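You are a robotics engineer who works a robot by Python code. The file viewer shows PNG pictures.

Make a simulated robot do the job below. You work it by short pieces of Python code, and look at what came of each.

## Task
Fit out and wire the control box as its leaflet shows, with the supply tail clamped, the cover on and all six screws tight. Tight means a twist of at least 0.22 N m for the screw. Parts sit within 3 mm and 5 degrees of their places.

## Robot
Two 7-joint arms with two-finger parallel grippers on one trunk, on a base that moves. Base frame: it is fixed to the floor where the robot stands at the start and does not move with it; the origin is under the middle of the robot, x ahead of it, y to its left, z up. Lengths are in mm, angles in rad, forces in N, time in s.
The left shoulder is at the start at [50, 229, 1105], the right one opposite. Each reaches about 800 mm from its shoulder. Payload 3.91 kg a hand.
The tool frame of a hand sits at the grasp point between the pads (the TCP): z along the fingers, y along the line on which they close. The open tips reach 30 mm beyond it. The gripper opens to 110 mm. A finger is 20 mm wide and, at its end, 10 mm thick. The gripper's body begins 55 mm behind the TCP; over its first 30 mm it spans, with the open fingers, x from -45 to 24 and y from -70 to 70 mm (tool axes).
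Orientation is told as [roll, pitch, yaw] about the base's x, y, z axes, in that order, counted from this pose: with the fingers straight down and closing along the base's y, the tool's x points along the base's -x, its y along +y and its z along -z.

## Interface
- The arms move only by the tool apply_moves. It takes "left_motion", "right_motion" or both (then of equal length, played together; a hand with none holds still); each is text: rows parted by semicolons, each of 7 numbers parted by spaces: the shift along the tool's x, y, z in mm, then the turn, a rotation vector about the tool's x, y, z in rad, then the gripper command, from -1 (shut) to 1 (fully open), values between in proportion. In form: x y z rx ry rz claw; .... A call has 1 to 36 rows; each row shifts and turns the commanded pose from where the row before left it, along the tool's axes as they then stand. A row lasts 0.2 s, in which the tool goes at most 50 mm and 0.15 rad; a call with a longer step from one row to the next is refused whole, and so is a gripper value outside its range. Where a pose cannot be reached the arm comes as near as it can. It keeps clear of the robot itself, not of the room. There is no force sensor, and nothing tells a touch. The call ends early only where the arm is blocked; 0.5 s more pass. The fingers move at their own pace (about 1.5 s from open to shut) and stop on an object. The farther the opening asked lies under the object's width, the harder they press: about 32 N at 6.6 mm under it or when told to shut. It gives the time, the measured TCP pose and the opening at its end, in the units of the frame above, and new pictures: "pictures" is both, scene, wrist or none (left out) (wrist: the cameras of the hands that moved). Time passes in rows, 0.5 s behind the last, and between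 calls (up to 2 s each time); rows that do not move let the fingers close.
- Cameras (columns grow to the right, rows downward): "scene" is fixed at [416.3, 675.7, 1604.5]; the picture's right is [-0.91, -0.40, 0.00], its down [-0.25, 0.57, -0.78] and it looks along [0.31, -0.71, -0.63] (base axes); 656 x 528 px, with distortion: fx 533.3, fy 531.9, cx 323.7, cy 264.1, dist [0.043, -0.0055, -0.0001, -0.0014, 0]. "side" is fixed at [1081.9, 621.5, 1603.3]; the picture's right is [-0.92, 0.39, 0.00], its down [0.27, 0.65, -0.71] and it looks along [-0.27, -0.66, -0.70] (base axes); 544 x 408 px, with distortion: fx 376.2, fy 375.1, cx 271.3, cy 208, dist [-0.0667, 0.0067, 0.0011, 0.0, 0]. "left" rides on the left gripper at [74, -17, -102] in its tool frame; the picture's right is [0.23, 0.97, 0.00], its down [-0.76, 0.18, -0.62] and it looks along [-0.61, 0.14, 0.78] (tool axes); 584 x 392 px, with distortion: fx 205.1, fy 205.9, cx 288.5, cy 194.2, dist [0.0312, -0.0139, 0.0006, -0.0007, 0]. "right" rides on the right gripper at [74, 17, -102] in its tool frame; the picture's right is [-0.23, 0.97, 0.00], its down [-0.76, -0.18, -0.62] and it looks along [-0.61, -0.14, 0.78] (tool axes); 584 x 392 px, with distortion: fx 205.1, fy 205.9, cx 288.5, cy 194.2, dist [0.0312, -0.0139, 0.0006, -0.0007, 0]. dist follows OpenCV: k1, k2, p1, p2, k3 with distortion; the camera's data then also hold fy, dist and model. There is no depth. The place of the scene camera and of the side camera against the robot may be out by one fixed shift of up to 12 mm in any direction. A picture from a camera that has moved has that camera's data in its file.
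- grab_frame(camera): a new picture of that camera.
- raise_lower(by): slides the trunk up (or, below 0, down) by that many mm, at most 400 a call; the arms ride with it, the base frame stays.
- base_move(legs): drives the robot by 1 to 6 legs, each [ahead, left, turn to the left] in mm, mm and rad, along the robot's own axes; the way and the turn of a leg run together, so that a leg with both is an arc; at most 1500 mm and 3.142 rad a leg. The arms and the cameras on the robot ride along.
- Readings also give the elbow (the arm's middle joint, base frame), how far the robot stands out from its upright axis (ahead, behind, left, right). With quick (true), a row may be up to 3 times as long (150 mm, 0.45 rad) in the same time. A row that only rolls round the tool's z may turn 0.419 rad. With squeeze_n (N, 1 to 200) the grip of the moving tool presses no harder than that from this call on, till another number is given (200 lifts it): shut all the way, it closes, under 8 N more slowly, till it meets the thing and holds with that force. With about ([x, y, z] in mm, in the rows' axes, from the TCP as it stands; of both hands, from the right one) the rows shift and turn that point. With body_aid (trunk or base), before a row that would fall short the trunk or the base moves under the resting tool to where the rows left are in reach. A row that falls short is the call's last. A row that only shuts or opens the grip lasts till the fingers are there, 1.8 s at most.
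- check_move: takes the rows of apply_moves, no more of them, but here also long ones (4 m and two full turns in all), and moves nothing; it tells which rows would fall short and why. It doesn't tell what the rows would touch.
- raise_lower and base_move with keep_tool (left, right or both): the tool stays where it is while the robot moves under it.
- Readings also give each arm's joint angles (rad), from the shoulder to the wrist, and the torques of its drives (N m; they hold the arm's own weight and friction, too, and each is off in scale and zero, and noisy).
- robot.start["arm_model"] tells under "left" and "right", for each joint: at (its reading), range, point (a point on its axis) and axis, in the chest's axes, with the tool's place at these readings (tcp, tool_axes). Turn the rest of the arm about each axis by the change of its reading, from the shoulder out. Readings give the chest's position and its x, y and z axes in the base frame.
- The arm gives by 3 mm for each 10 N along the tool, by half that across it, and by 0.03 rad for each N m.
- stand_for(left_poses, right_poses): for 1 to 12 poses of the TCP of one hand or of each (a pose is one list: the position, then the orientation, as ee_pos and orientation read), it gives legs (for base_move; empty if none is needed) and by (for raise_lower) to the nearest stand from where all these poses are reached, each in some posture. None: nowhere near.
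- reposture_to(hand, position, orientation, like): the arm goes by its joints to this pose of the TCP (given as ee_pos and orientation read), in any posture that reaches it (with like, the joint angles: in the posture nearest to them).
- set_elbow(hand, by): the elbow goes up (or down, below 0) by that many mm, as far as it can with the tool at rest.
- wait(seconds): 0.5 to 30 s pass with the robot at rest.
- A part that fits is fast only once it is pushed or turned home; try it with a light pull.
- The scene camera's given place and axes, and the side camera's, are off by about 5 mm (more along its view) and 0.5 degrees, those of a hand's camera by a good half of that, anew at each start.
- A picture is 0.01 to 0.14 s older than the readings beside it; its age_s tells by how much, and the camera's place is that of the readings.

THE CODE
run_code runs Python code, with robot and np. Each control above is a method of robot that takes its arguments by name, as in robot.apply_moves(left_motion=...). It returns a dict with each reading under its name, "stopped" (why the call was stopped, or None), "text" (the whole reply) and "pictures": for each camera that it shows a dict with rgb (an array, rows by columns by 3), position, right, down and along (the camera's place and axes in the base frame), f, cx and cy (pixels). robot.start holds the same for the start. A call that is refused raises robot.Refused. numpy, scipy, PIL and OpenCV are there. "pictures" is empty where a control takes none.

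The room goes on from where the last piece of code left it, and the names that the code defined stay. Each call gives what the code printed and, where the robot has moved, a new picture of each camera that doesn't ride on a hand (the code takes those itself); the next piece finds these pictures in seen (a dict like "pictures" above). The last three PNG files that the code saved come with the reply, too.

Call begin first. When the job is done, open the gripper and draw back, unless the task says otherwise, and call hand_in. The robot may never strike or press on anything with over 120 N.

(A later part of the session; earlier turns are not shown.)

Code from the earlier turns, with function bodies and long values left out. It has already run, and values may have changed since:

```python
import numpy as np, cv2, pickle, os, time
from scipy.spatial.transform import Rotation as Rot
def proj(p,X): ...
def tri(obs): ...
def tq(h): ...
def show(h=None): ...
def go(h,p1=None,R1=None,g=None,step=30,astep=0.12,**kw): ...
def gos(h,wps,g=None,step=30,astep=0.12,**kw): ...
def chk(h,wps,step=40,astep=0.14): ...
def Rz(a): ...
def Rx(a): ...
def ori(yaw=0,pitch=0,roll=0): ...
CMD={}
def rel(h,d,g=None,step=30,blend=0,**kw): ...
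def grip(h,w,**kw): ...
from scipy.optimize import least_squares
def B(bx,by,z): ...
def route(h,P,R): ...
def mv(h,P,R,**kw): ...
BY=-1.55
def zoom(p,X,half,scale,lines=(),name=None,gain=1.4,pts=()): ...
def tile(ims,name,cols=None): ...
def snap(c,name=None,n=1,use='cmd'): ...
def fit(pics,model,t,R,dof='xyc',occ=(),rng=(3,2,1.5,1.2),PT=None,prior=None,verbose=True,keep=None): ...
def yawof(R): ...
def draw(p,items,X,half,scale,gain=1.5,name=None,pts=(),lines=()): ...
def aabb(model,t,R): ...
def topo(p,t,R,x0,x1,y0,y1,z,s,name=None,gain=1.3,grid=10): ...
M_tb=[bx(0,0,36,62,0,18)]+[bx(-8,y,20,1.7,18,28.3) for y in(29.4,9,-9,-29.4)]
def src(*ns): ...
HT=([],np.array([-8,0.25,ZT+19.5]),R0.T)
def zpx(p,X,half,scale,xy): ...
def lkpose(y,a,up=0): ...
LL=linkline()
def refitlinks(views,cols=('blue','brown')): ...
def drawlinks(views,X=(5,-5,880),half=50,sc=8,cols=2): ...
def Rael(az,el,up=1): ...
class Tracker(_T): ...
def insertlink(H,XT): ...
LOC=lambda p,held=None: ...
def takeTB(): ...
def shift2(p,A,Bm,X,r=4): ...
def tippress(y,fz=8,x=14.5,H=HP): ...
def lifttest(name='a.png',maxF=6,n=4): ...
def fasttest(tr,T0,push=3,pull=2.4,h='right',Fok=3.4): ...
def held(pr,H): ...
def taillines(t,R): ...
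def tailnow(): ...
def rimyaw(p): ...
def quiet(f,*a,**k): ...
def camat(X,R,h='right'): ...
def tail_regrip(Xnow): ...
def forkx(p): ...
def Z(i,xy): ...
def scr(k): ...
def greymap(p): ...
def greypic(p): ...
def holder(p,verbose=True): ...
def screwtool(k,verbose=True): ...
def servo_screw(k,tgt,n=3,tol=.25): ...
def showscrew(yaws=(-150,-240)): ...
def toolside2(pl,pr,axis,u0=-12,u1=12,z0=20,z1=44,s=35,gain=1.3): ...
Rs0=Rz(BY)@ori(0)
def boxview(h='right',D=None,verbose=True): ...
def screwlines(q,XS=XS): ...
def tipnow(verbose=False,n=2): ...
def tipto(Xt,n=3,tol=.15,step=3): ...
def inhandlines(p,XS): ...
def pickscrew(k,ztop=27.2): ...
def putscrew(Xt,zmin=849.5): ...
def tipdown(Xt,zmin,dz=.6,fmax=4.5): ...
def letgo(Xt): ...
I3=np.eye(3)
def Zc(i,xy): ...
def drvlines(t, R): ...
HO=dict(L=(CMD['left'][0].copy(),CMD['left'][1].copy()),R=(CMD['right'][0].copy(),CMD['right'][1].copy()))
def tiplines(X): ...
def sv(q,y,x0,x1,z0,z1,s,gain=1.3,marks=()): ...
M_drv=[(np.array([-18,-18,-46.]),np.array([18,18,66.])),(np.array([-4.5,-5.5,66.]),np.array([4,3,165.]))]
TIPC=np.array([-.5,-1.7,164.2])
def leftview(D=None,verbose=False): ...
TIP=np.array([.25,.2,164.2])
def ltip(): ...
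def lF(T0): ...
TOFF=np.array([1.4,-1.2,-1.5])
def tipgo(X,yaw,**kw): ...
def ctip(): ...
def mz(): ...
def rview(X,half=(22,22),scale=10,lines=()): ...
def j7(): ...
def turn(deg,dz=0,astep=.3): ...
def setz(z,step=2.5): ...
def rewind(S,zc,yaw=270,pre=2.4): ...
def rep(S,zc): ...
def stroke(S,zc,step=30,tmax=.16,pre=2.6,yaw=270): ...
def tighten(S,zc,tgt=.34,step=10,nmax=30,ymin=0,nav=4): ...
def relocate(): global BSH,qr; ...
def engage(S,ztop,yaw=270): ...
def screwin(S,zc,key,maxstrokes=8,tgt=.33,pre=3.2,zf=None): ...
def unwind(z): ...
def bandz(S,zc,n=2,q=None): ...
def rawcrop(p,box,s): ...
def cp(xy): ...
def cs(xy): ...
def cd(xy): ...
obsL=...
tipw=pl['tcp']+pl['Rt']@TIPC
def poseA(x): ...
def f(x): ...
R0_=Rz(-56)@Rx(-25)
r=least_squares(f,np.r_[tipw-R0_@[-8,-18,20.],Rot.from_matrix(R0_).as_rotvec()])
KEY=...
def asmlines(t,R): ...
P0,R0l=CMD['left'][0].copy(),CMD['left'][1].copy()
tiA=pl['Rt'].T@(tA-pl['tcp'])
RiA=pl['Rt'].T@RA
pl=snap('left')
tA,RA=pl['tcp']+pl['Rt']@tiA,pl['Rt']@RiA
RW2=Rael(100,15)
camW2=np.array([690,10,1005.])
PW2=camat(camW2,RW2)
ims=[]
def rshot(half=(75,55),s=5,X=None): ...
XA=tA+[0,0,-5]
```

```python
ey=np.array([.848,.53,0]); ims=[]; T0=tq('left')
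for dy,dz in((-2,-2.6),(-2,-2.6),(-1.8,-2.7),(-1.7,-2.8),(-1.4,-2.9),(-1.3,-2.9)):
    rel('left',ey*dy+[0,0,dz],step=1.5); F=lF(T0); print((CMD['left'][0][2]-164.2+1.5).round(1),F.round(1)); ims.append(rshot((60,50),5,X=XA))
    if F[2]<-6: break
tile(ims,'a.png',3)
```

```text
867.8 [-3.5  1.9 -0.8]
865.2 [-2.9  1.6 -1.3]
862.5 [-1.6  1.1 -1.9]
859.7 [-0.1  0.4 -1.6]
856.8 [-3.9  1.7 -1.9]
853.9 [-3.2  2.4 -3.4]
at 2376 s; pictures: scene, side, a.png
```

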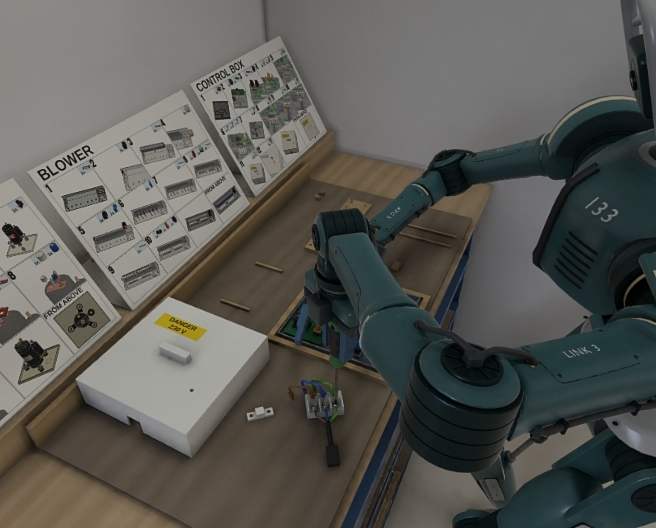

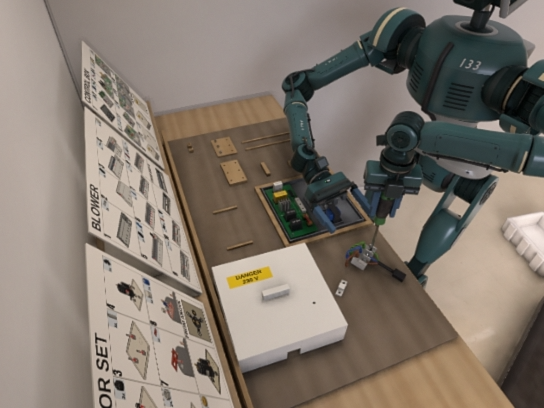

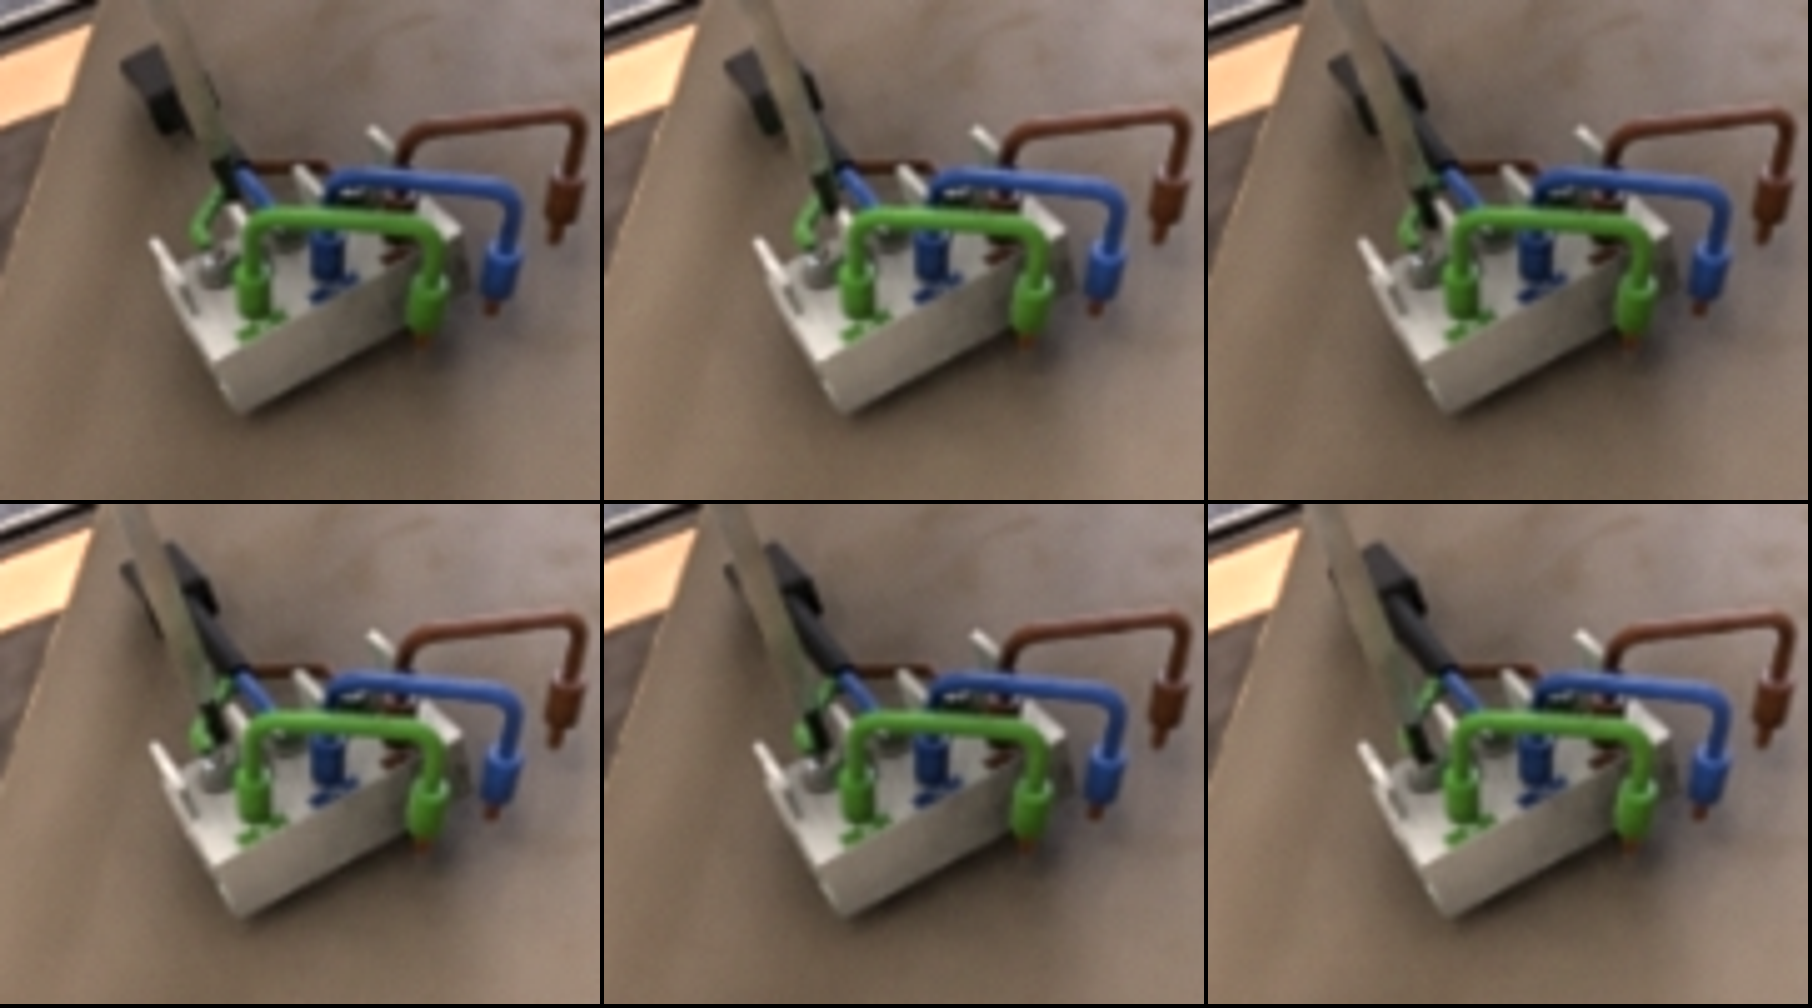

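```python
ims=[]
for dz in(3,4,8):
    rel('left',[0,0,dz],step=1.5); ims.append(rshot((60,50),5,X=XA))
tile(ims,'a.png',3)
```

```text
at 2380 s; pictures: scene, side, a.png
```

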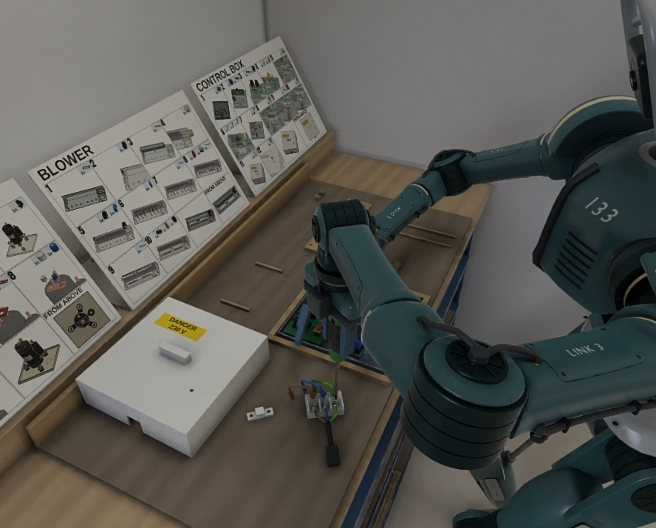

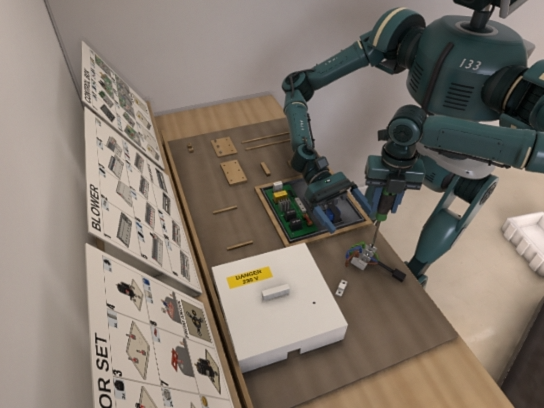

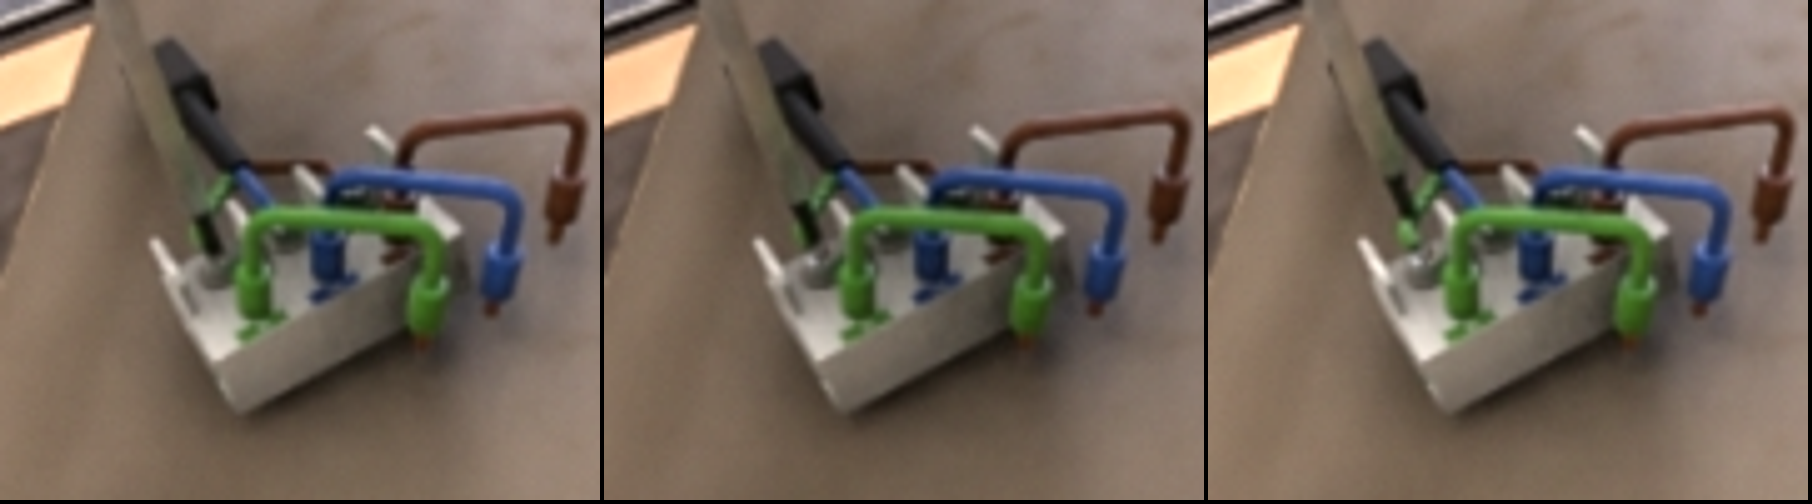

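```python
rel('left',[0,0,110],step=12); mv('left',[520,400,1150],ori(60)); show('left')
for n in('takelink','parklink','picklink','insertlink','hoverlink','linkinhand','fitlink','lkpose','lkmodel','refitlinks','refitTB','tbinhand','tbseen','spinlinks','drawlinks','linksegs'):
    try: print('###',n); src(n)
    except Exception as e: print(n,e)
```

```text
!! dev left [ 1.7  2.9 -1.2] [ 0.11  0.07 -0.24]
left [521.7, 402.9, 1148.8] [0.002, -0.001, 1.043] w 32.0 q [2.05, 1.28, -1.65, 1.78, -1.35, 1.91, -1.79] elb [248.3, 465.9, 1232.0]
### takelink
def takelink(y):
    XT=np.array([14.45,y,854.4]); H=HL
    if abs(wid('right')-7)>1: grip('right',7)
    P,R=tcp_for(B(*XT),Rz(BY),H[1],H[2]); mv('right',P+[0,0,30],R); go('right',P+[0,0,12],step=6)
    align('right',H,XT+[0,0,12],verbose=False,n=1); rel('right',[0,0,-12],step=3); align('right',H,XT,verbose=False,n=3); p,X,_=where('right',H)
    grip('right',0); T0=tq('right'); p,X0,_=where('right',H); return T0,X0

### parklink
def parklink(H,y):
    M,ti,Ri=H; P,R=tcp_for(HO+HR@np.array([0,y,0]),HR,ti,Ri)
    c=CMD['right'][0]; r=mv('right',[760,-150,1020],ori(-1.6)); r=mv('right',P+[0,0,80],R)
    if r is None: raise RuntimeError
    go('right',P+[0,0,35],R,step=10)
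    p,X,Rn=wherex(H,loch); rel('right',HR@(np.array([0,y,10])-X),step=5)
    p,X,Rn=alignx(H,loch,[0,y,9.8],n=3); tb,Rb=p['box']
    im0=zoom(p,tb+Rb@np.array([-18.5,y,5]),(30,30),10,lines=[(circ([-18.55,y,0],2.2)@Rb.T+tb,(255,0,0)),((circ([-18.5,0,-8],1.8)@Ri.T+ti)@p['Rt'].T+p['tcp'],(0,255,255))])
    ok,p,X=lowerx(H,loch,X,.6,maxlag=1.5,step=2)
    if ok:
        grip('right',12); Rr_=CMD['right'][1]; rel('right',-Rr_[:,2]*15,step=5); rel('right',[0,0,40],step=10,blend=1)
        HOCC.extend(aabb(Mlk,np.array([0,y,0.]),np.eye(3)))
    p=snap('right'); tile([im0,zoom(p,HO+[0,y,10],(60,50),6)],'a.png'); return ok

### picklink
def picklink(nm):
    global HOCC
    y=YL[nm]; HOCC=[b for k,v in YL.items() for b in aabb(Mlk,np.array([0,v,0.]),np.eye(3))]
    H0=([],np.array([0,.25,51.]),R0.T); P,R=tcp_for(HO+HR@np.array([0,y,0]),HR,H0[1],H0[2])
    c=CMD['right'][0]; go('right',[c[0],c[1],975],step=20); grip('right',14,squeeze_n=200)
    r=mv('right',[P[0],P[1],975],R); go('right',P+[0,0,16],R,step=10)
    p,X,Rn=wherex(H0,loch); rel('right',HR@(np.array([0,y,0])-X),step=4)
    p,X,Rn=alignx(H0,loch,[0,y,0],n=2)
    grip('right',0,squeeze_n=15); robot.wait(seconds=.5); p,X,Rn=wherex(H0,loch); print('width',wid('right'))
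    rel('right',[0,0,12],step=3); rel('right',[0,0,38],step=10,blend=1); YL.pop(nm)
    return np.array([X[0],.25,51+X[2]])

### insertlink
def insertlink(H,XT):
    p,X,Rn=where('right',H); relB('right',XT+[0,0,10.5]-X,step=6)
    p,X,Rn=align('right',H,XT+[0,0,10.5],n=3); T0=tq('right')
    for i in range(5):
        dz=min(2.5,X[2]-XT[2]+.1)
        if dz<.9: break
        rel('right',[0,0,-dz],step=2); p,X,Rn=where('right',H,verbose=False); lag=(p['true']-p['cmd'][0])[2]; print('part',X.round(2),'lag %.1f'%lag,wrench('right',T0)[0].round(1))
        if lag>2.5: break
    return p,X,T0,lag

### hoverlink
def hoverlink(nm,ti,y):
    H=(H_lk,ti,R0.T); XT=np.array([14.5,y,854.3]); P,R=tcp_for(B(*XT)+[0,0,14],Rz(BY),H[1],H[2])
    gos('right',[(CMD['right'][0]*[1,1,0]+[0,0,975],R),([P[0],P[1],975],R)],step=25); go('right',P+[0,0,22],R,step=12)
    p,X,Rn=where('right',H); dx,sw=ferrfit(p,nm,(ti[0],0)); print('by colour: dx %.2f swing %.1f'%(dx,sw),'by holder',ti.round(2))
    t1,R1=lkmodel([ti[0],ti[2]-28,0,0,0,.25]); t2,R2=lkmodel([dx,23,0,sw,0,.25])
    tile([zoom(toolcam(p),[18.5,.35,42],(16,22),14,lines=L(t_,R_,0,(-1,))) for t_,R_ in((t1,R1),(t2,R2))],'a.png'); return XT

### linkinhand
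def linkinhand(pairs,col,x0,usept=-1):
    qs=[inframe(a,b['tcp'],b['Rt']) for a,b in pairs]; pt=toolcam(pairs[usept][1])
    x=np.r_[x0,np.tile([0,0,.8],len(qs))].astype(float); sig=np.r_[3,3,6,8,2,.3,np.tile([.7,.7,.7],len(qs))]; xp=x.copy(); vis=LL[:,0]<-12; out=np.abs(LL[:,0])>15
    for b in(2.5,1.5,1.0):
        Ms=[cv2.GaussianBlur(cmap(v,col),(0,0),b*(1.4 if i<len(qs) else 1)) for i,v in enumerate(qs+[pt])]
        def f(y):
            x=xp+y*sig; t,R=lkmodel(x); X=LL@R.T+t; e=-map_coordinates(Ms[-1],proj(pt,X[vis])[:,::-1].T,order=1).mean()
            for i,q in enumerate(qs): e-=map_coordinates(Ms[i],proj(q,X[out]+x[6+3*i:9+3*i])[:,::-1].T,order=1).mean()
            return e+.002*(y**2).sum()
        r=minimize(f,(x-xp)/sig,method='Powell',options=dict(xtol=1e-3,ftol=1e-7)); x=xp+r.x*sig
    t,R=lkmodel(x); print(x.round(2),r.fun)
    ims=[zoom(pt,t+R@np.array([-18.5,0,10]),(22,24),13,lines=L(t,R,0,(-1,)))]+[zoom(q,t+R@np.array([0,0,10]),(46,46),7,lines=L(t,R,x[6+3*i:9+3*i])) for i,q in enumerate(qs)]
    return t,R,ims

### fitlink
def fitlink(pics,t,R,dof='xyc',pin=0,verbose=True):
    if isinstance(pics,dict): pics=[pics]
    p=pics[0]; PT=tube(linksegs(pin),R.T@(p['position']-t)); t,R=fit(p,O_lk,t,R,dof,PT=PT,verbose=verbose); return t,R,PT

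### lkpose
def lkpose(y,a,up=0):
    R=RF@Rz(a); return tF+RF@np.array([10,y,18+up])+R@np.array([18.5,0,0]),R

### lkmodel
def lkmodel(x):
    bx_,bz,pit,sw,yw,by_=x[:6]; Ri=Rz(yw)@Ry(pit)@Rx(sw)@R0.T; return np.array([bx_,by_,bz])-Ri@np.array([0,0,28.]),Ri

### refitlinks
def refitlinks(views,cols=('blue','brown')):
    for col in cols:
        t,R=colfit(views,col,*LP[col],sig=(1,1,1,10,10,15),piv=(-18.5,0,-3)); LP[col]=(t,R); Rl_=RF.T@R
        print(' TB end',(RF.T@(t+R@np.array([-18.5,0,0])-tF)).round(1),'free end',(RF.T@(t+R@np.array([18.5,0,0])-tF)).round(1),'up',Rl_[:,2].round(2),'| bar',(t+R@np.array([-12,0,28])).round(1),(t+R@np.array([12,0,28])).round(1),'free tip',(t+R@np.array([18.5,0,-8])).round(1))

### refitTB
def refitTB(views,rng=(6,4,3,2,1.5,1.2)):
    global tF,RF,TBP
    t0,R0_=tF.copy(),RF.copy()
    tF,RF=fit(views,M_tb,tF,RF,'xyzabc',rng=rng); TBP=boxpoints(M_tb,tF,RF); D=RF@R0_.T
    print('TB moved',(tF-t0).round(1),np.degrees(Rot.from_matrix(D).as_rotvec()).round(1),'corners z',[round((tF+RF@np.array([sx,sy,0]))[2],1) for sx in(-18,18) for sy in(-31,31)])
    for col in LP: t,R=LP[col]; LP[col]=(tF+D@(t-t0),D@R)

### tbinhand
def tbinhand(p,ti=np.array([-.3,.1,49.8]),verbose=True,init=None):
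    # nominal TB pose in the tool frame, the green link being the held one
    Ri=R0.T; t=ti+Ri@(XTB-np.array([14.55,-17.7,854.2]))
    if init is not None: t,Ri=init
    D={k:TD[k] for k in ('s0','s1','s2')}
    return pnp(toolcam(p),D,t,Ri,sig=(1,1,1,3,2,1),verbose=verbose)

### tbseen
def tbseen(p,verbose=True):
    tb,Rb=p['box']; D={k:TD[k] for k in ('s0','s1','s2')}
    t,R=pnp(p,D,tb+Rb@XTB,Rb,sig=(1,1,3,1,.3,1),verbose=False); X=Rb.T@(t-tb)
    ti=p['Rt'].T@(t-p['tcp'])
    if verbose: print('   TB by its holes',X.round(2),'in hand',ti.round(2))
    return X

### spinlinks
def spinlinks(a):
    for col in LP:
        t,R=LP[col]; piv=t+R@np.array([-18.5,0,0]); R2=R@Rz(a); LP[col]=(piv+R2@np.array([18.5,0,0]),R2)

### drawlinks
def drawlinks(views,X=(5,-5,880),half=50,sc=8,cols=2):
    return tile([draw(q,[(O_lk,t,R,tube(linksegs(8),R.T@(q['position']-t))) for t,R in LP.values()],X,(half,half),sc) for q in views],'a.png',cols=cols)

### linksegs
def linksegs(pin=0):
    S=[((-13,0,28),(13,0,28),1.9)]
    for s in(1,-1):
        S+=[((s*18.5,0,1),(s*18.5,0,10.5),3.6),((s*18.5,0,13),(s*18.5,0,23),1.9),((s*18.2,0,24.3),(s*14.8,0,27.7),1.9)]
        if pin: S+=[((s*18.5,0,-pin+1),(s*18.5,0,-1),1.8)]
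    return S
at 2384 s; pictures: scene, side
```

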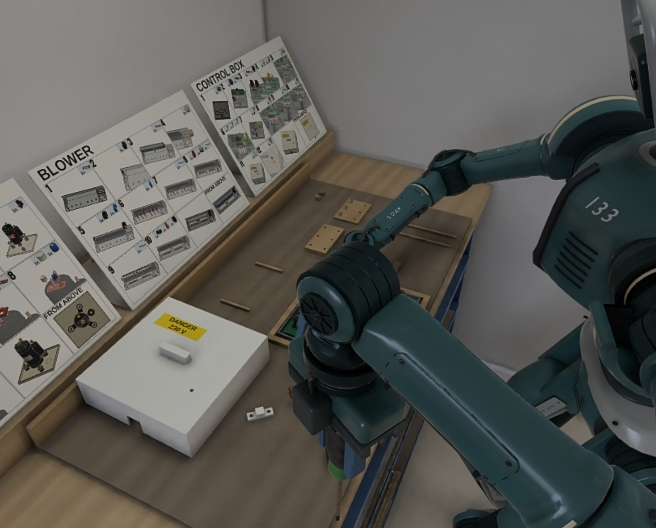

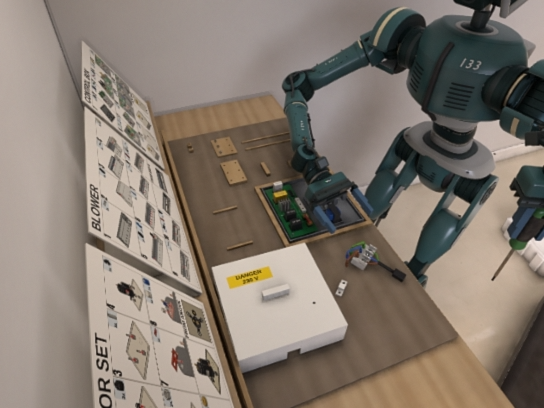

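```python
HOV=HO; go('right',PW2+[0,-40,90],RW2,step=15)
mv('right',B(75,-10,960),Rs0); grip('right',90); qa=boxview(); show('right')
topo(qa,np.zeros(3),I3,-30,112,-112,112,850,7,gain=1.4,grid=10,name='b.png')
AV=[]
for yaw,P in((-58,[660,130,945]),(-148,[625,135,945]),(-238,[622,170,945])):
    r=mv('right',P,ori(yaw)); show('right')
    if r is not None: AV.append(snap('right'))
tile([zoom(p,[640,165,850],(70,65),6) for p in AV],'a.png',2)
```

```text
pnp 7 marks, shift [ 0.1   1.49  1.54 -0.01  0.   -0.18] max res 0.52 []
right [754.9, -66.7, 960.7] [0.0, 0.0, -0.028] w 90.2 q [1.64, 0.46, -1.79, 1.44, -1.49, 1.39, -1.91] elb [629.2, -332.4, 1203.6]
right [660.3, 127.8, 947.5] [-0.001, 0.005, -1.014] w 90.2 q [1.58, -0.11, -1.77, 1.14, -1.48, 1.39, -0.66] elb [608.6, -161.6, 1189.1]
right [624.3, 134.9, 946.8] [-0.002, 0.004, -2.59] w 90.2 q [1.62, -0.12, -1.83, 1.25, -1.44, 1.34, 1.03] elb [606.0, -156.9, 1203.2]
right [622.5, 170.5, 946.0] [-0.002, 0.002, 2.123] w 90.2 q [1.66, -0.26, -1.89, 1.08, -1.33, 1.31, 2.54] elb [589.0, -121.9, 1207.1]
at 2399 s; pictures: scene, side, b.png, a.png
```

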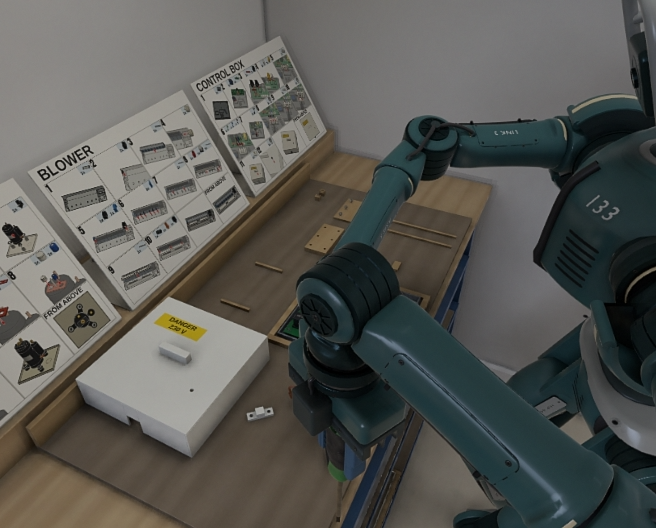

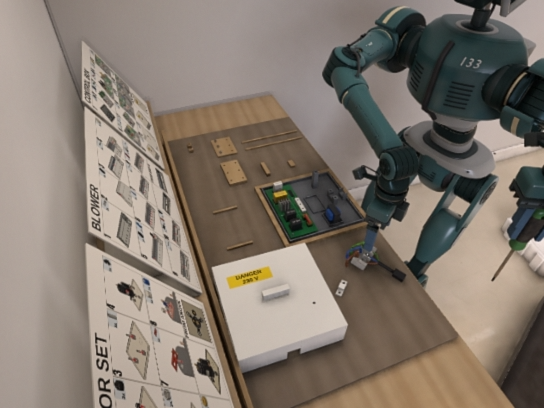

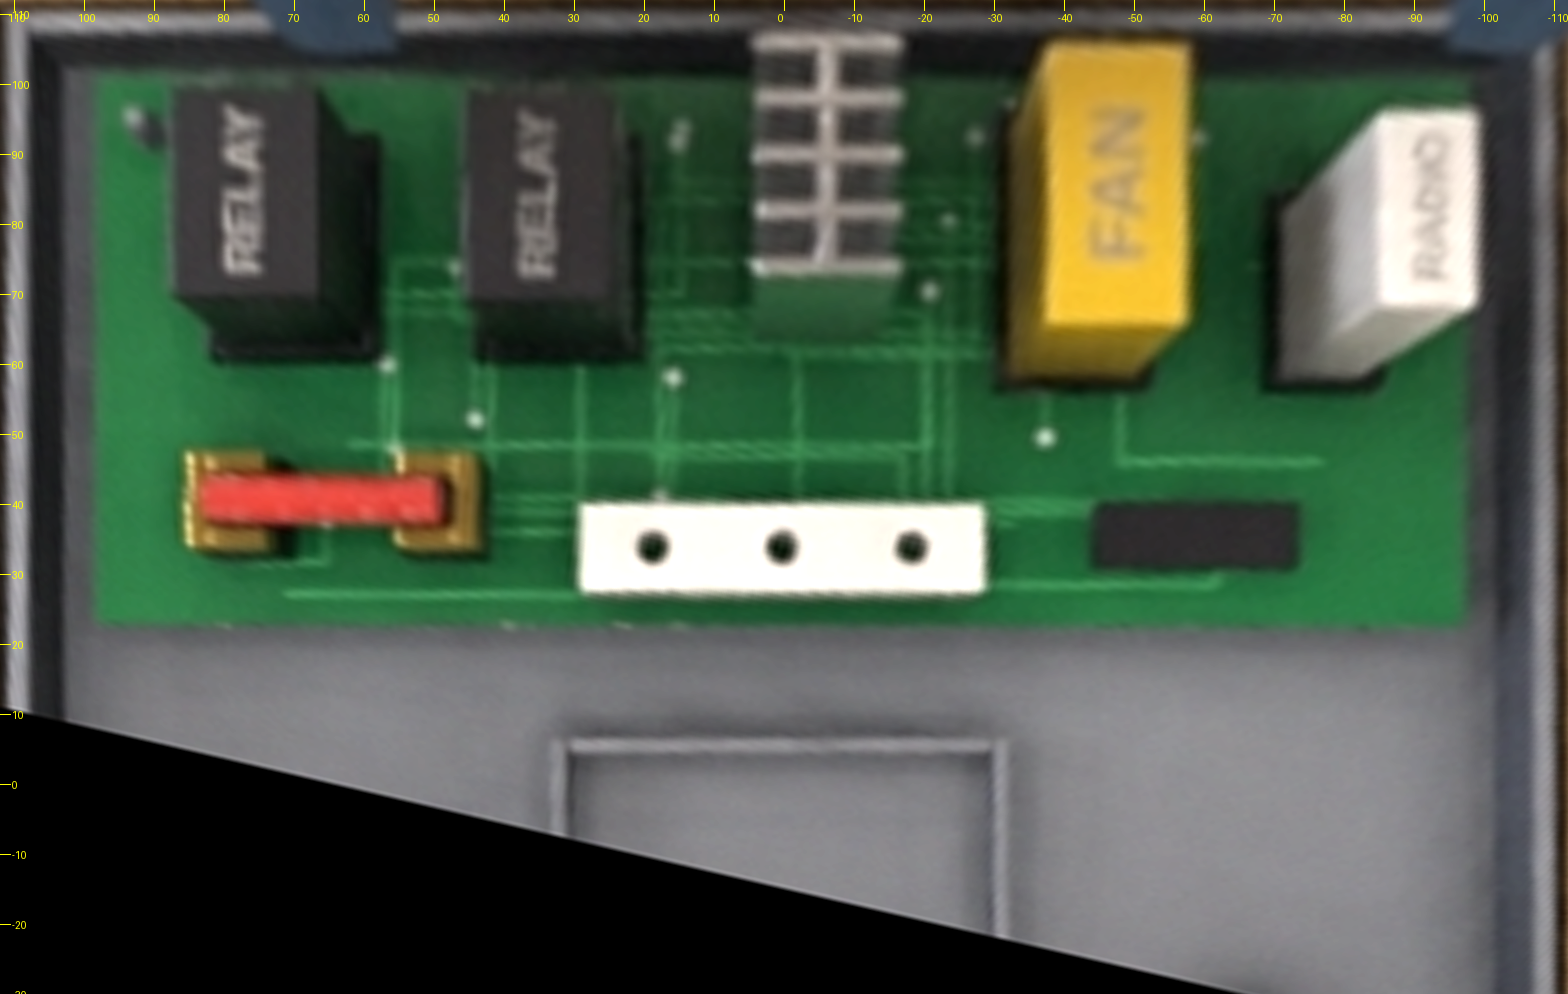

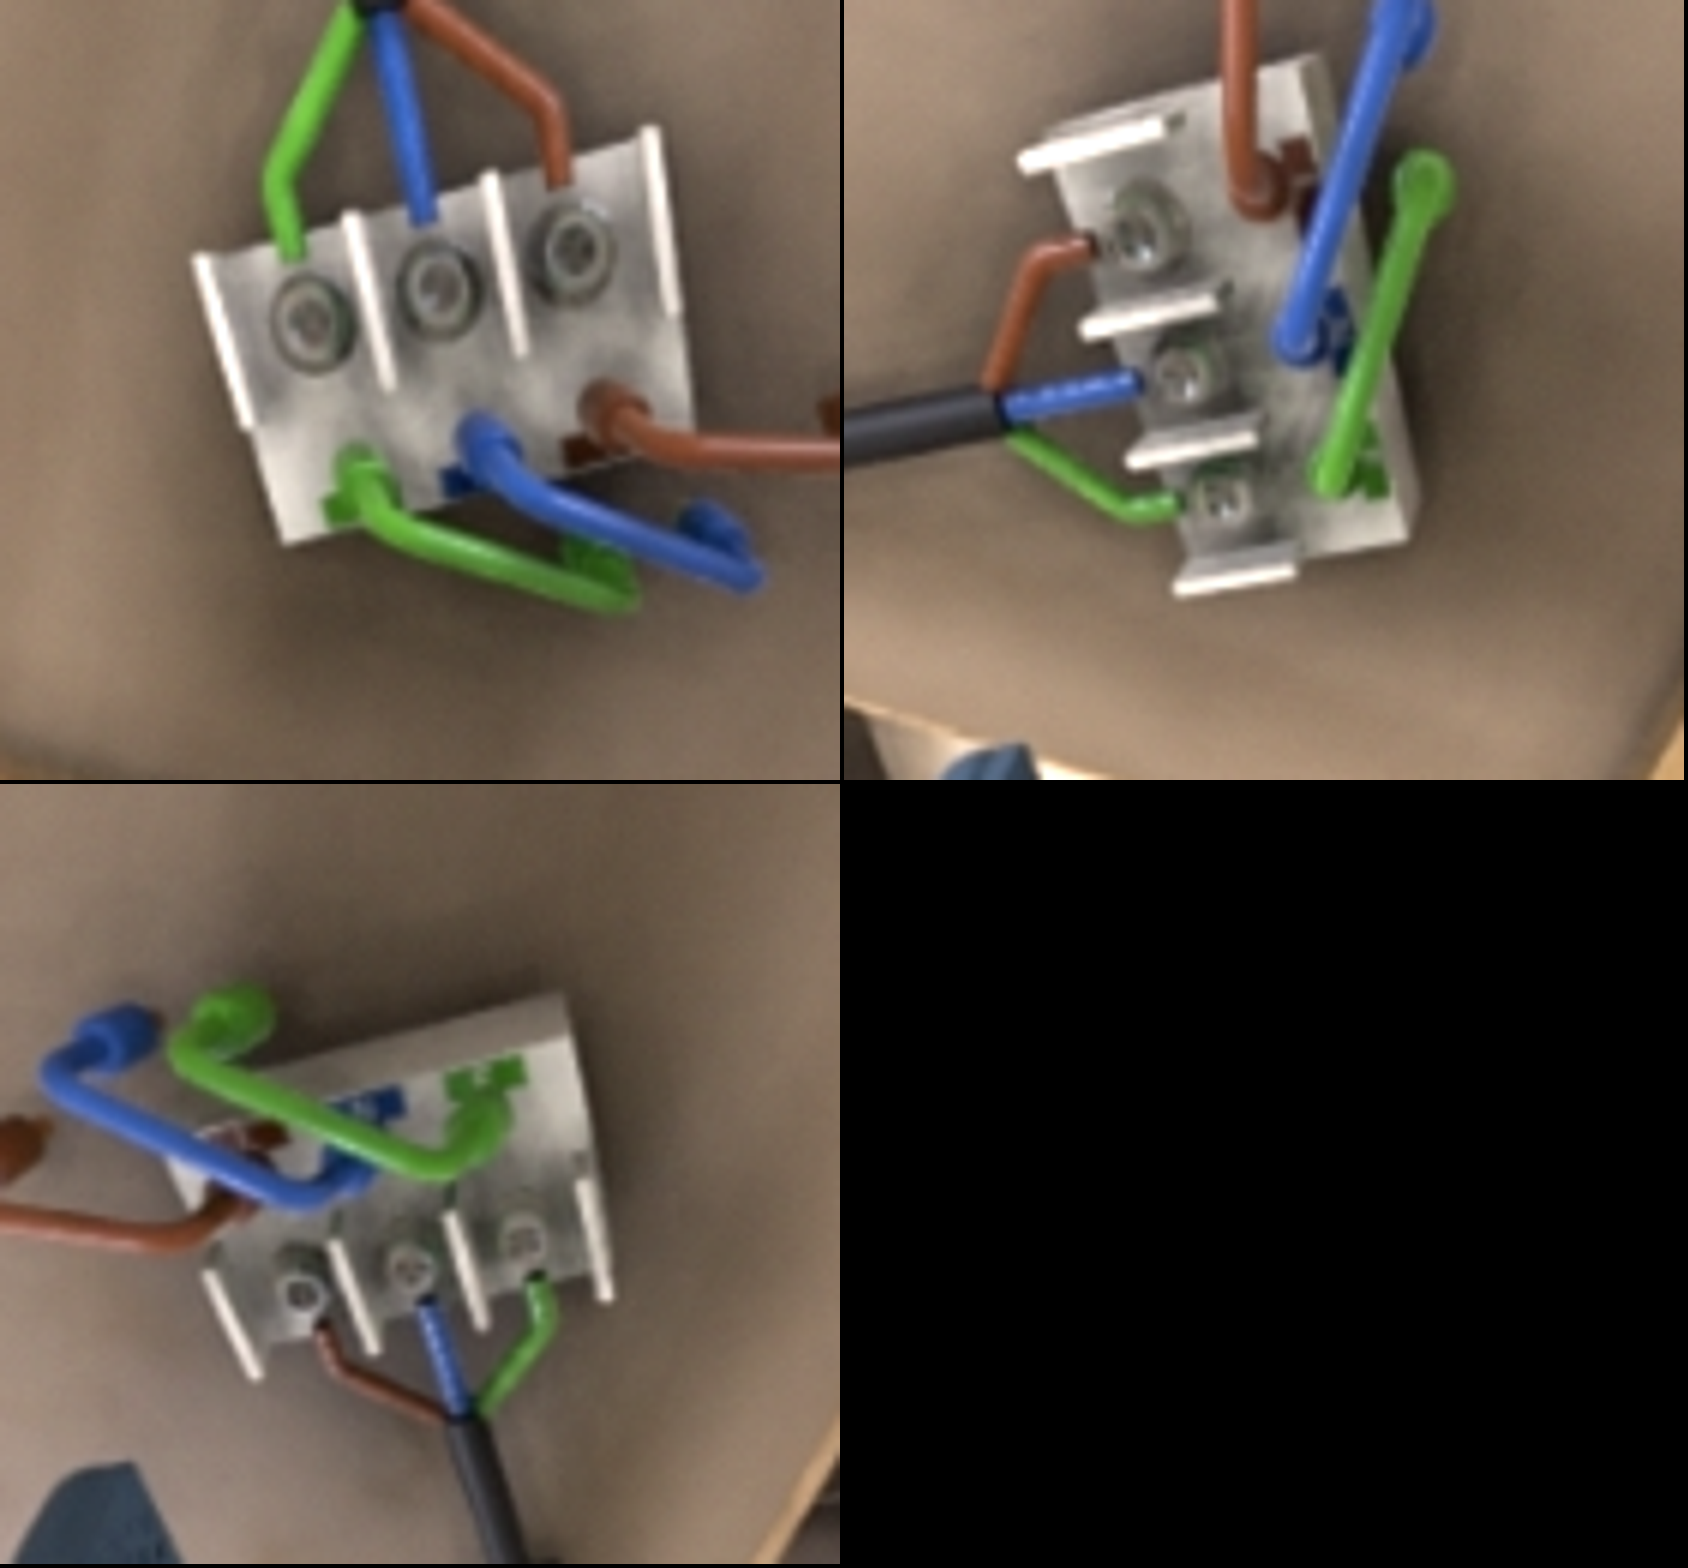

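```python
def Za(i,xy): return (AV[i],zpx(AV[i],[640,165,850],(70,65),6,xy))
o={'g':[Za(0,(310,323)),Za(1,(1221-844,498)),Za(2,(525,1243-784))],'m':[Za(0,(437,287)),Za(1,(1181-844,379)),Za(2,(410,1268-784))],'b':[Za(0,(570,247)),Za(1,(1136-844,238)),Za(2,(303,1296-784))]}
Hs={k:tri(v)[0] for k,v in o.items()}; print(Hs)
ey=Hs['b']-Hs['g']; ya=np.degrees(np.arctan2(ey[1],ey[0]))-90; RF=Rz(ya); tF=Hs['m']-RF@[-8,0,22]; print(tF,ya)
tF,RF=fit(AV,M_tb,tF,RF,'xyzabc',rng=(3,2,1.5,1.2)); print(tF,Rot.from_matrix(RF).as_euler('xyz',degrees=True))
LP={c:lkpose(y,a) for c,y,a in(('green',-18,58),('blue',0,58),('brown',18,76))}
refitlinks(AV,cols=('green','blue','brown')); drawlinks(AV,X=tF+RF@[10,10,20],half=70,sc=6)
print(HT[1],HT[2].round(2))
```

```text
{'g': array([622.38916161, 168.74510522, 850.80496081]), 'm': array([638.23464749, 178.37393822, 851.48233874]), 'b': array([653.91010264, 188.36305113, 851.0872566 ])}
[642.46182618 171.58196057 829.48233874] -58.102766900208366
fit t [642.11 170.54 831.22] n 534 / 1615 res 0.43
[642.11184219 170.54432776 831.21935748] [ -2.32219733   0.00464457 -58.8627523 ]
green shift [ 1.58 -1.72 -0.01 -3.68  6.78  0.09] score 0.80
 TB end [ 12.3 -17.2  18. ] free end [31.9 13.9 13.6] up [0.01 0.13 0.99] | bar [645.1 153.7 876.4] [668.8 153.2 872.8] free tip [669.8 150.1 836.4]
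blue shift [ 2.19 -0.03  1.3  -1.7   8.04 -2.9 ] score 0.78
 TB end [11.3  2.2 19.3] free end [32.4 32.2 14.1] up [0.05 0.13 0.99] | bar [661.9 163.2 876.8] [685.4 161.5 872.7] free tip [685.5 159.4 836.2]
brown shift [ 2.58 -0.02  0.27 -0.26  6.15 -3.64] score 0.75
 TB end [10.7 20.8 18.3] free end [21.9 55.9 14.3] up [0.02 0.1  0.99] | bar [676.2 175.5 875.4] [699.3 181.  871.9] free tip [700.6 180.5 835.3]
[-8.    0.25 48.5 ] [[-1.  0.  0.]
 [ 0.  1.  0.]
 [ 0.  0. -1.]]
at 2399 s; pictures: a.png
```

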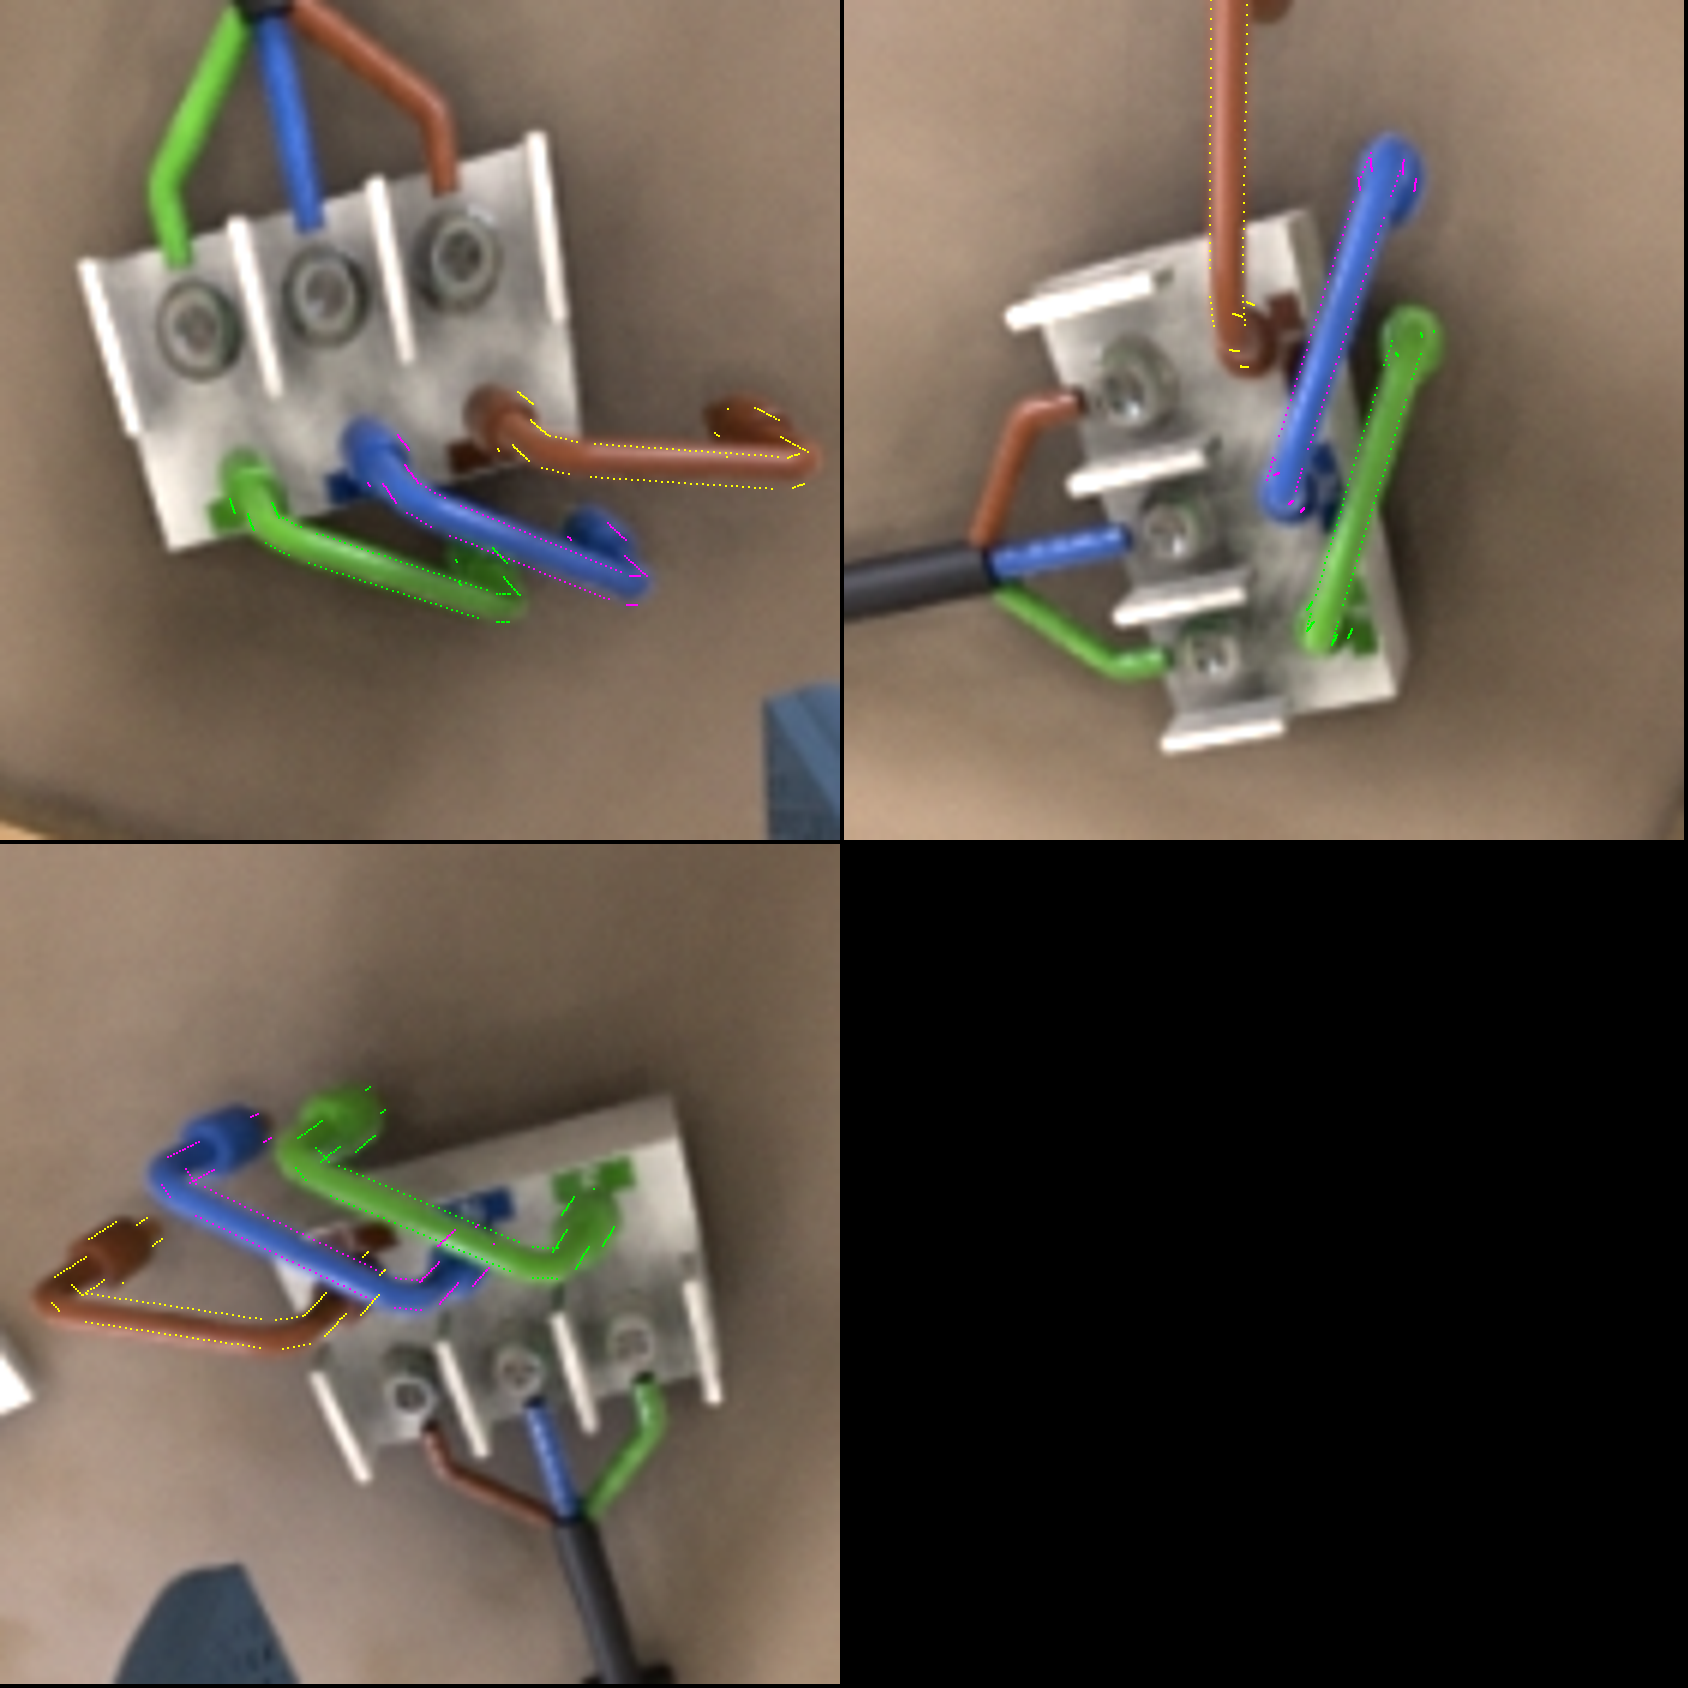

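```python
tF=np.array([642.3,170.9,832.0]); RF=Rz(-58.5)
go('right',CMD['right'][0]+[0,-60,70],step=15); grip('right',110); mv('right',PW2+[0,-70,70],RW2); go('right',PW2+[0,-20,20],RW2,step=12)
RLk=ori(30)
def tipw(Xl,**kw): return mv('left',tF+RF@np.array(Xl,float)+Rz(BY)@TOFF-RLk@TIP,RLk,**kw)
def lkpt(y,a,r,off,z): a=np.radians(a); return np.array([10+r*np.cos(a)-off*np.sin(a),y+r*np.sin(a)+off*np.cos(a),z])
X0=lkpt(-18,58,13,6.5,34); print(X0,tF+RF@X0)
mv('left',[600,260,1140],RLk); tipw(X0+[0,0,70],step=15); tipw(X0+[0,0,18],step=8); show('left')
def tbleft():
    p=snap('left'); occ=aabb(M_drv,RF.T@(p['tcp']-tF),RF.T@p['Rt'])
    t,R=fit(p,M_tb,tF,RF,'xyc',occ=occ,rng=(4,3,2,1.5),verbose=False); X=R.T@(p['tcp']+p['Rt']@TIPC-t); return p,t,R,X
pl,t,R,X=tbleft(); print('tip in TB',X.round(1),(t-tF).round(1),yawof(R)); pr=snap('right')
ln=[(np.array([X,X+[0,0,15.8]])@RF.T+tF,(255,0,255))]
tile([draw(pl,[(M_tb,t,R)],tF+RF@[10,10,25],(45,45),9,lines=[(np.array([X,X-[0,0,8]])@R.T+t,(255,0,255))]),zoom(pr,tF+RF@[15,5,35],(45,45),9,lines=ln)],'a.png',2)
```

```text
[11.37663781 -3.53089953 34.        ] [645.23369017 159.35493173 866.        ]
left [647.2, 158.8, 1044.6] [-0.001, -0.002, 0.522] w 32.0 q [1.82, 0.6, -1.73, 1.72, -1.37, 1.52, -1.75] elb [437.8, 376.4, 1248.2]
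tip in TB [10.6 -3.  50. ] [ 2.9 -3.3  0. ] -57.52562152305901
at 2414 s; pictures: scene, side, a.png
```

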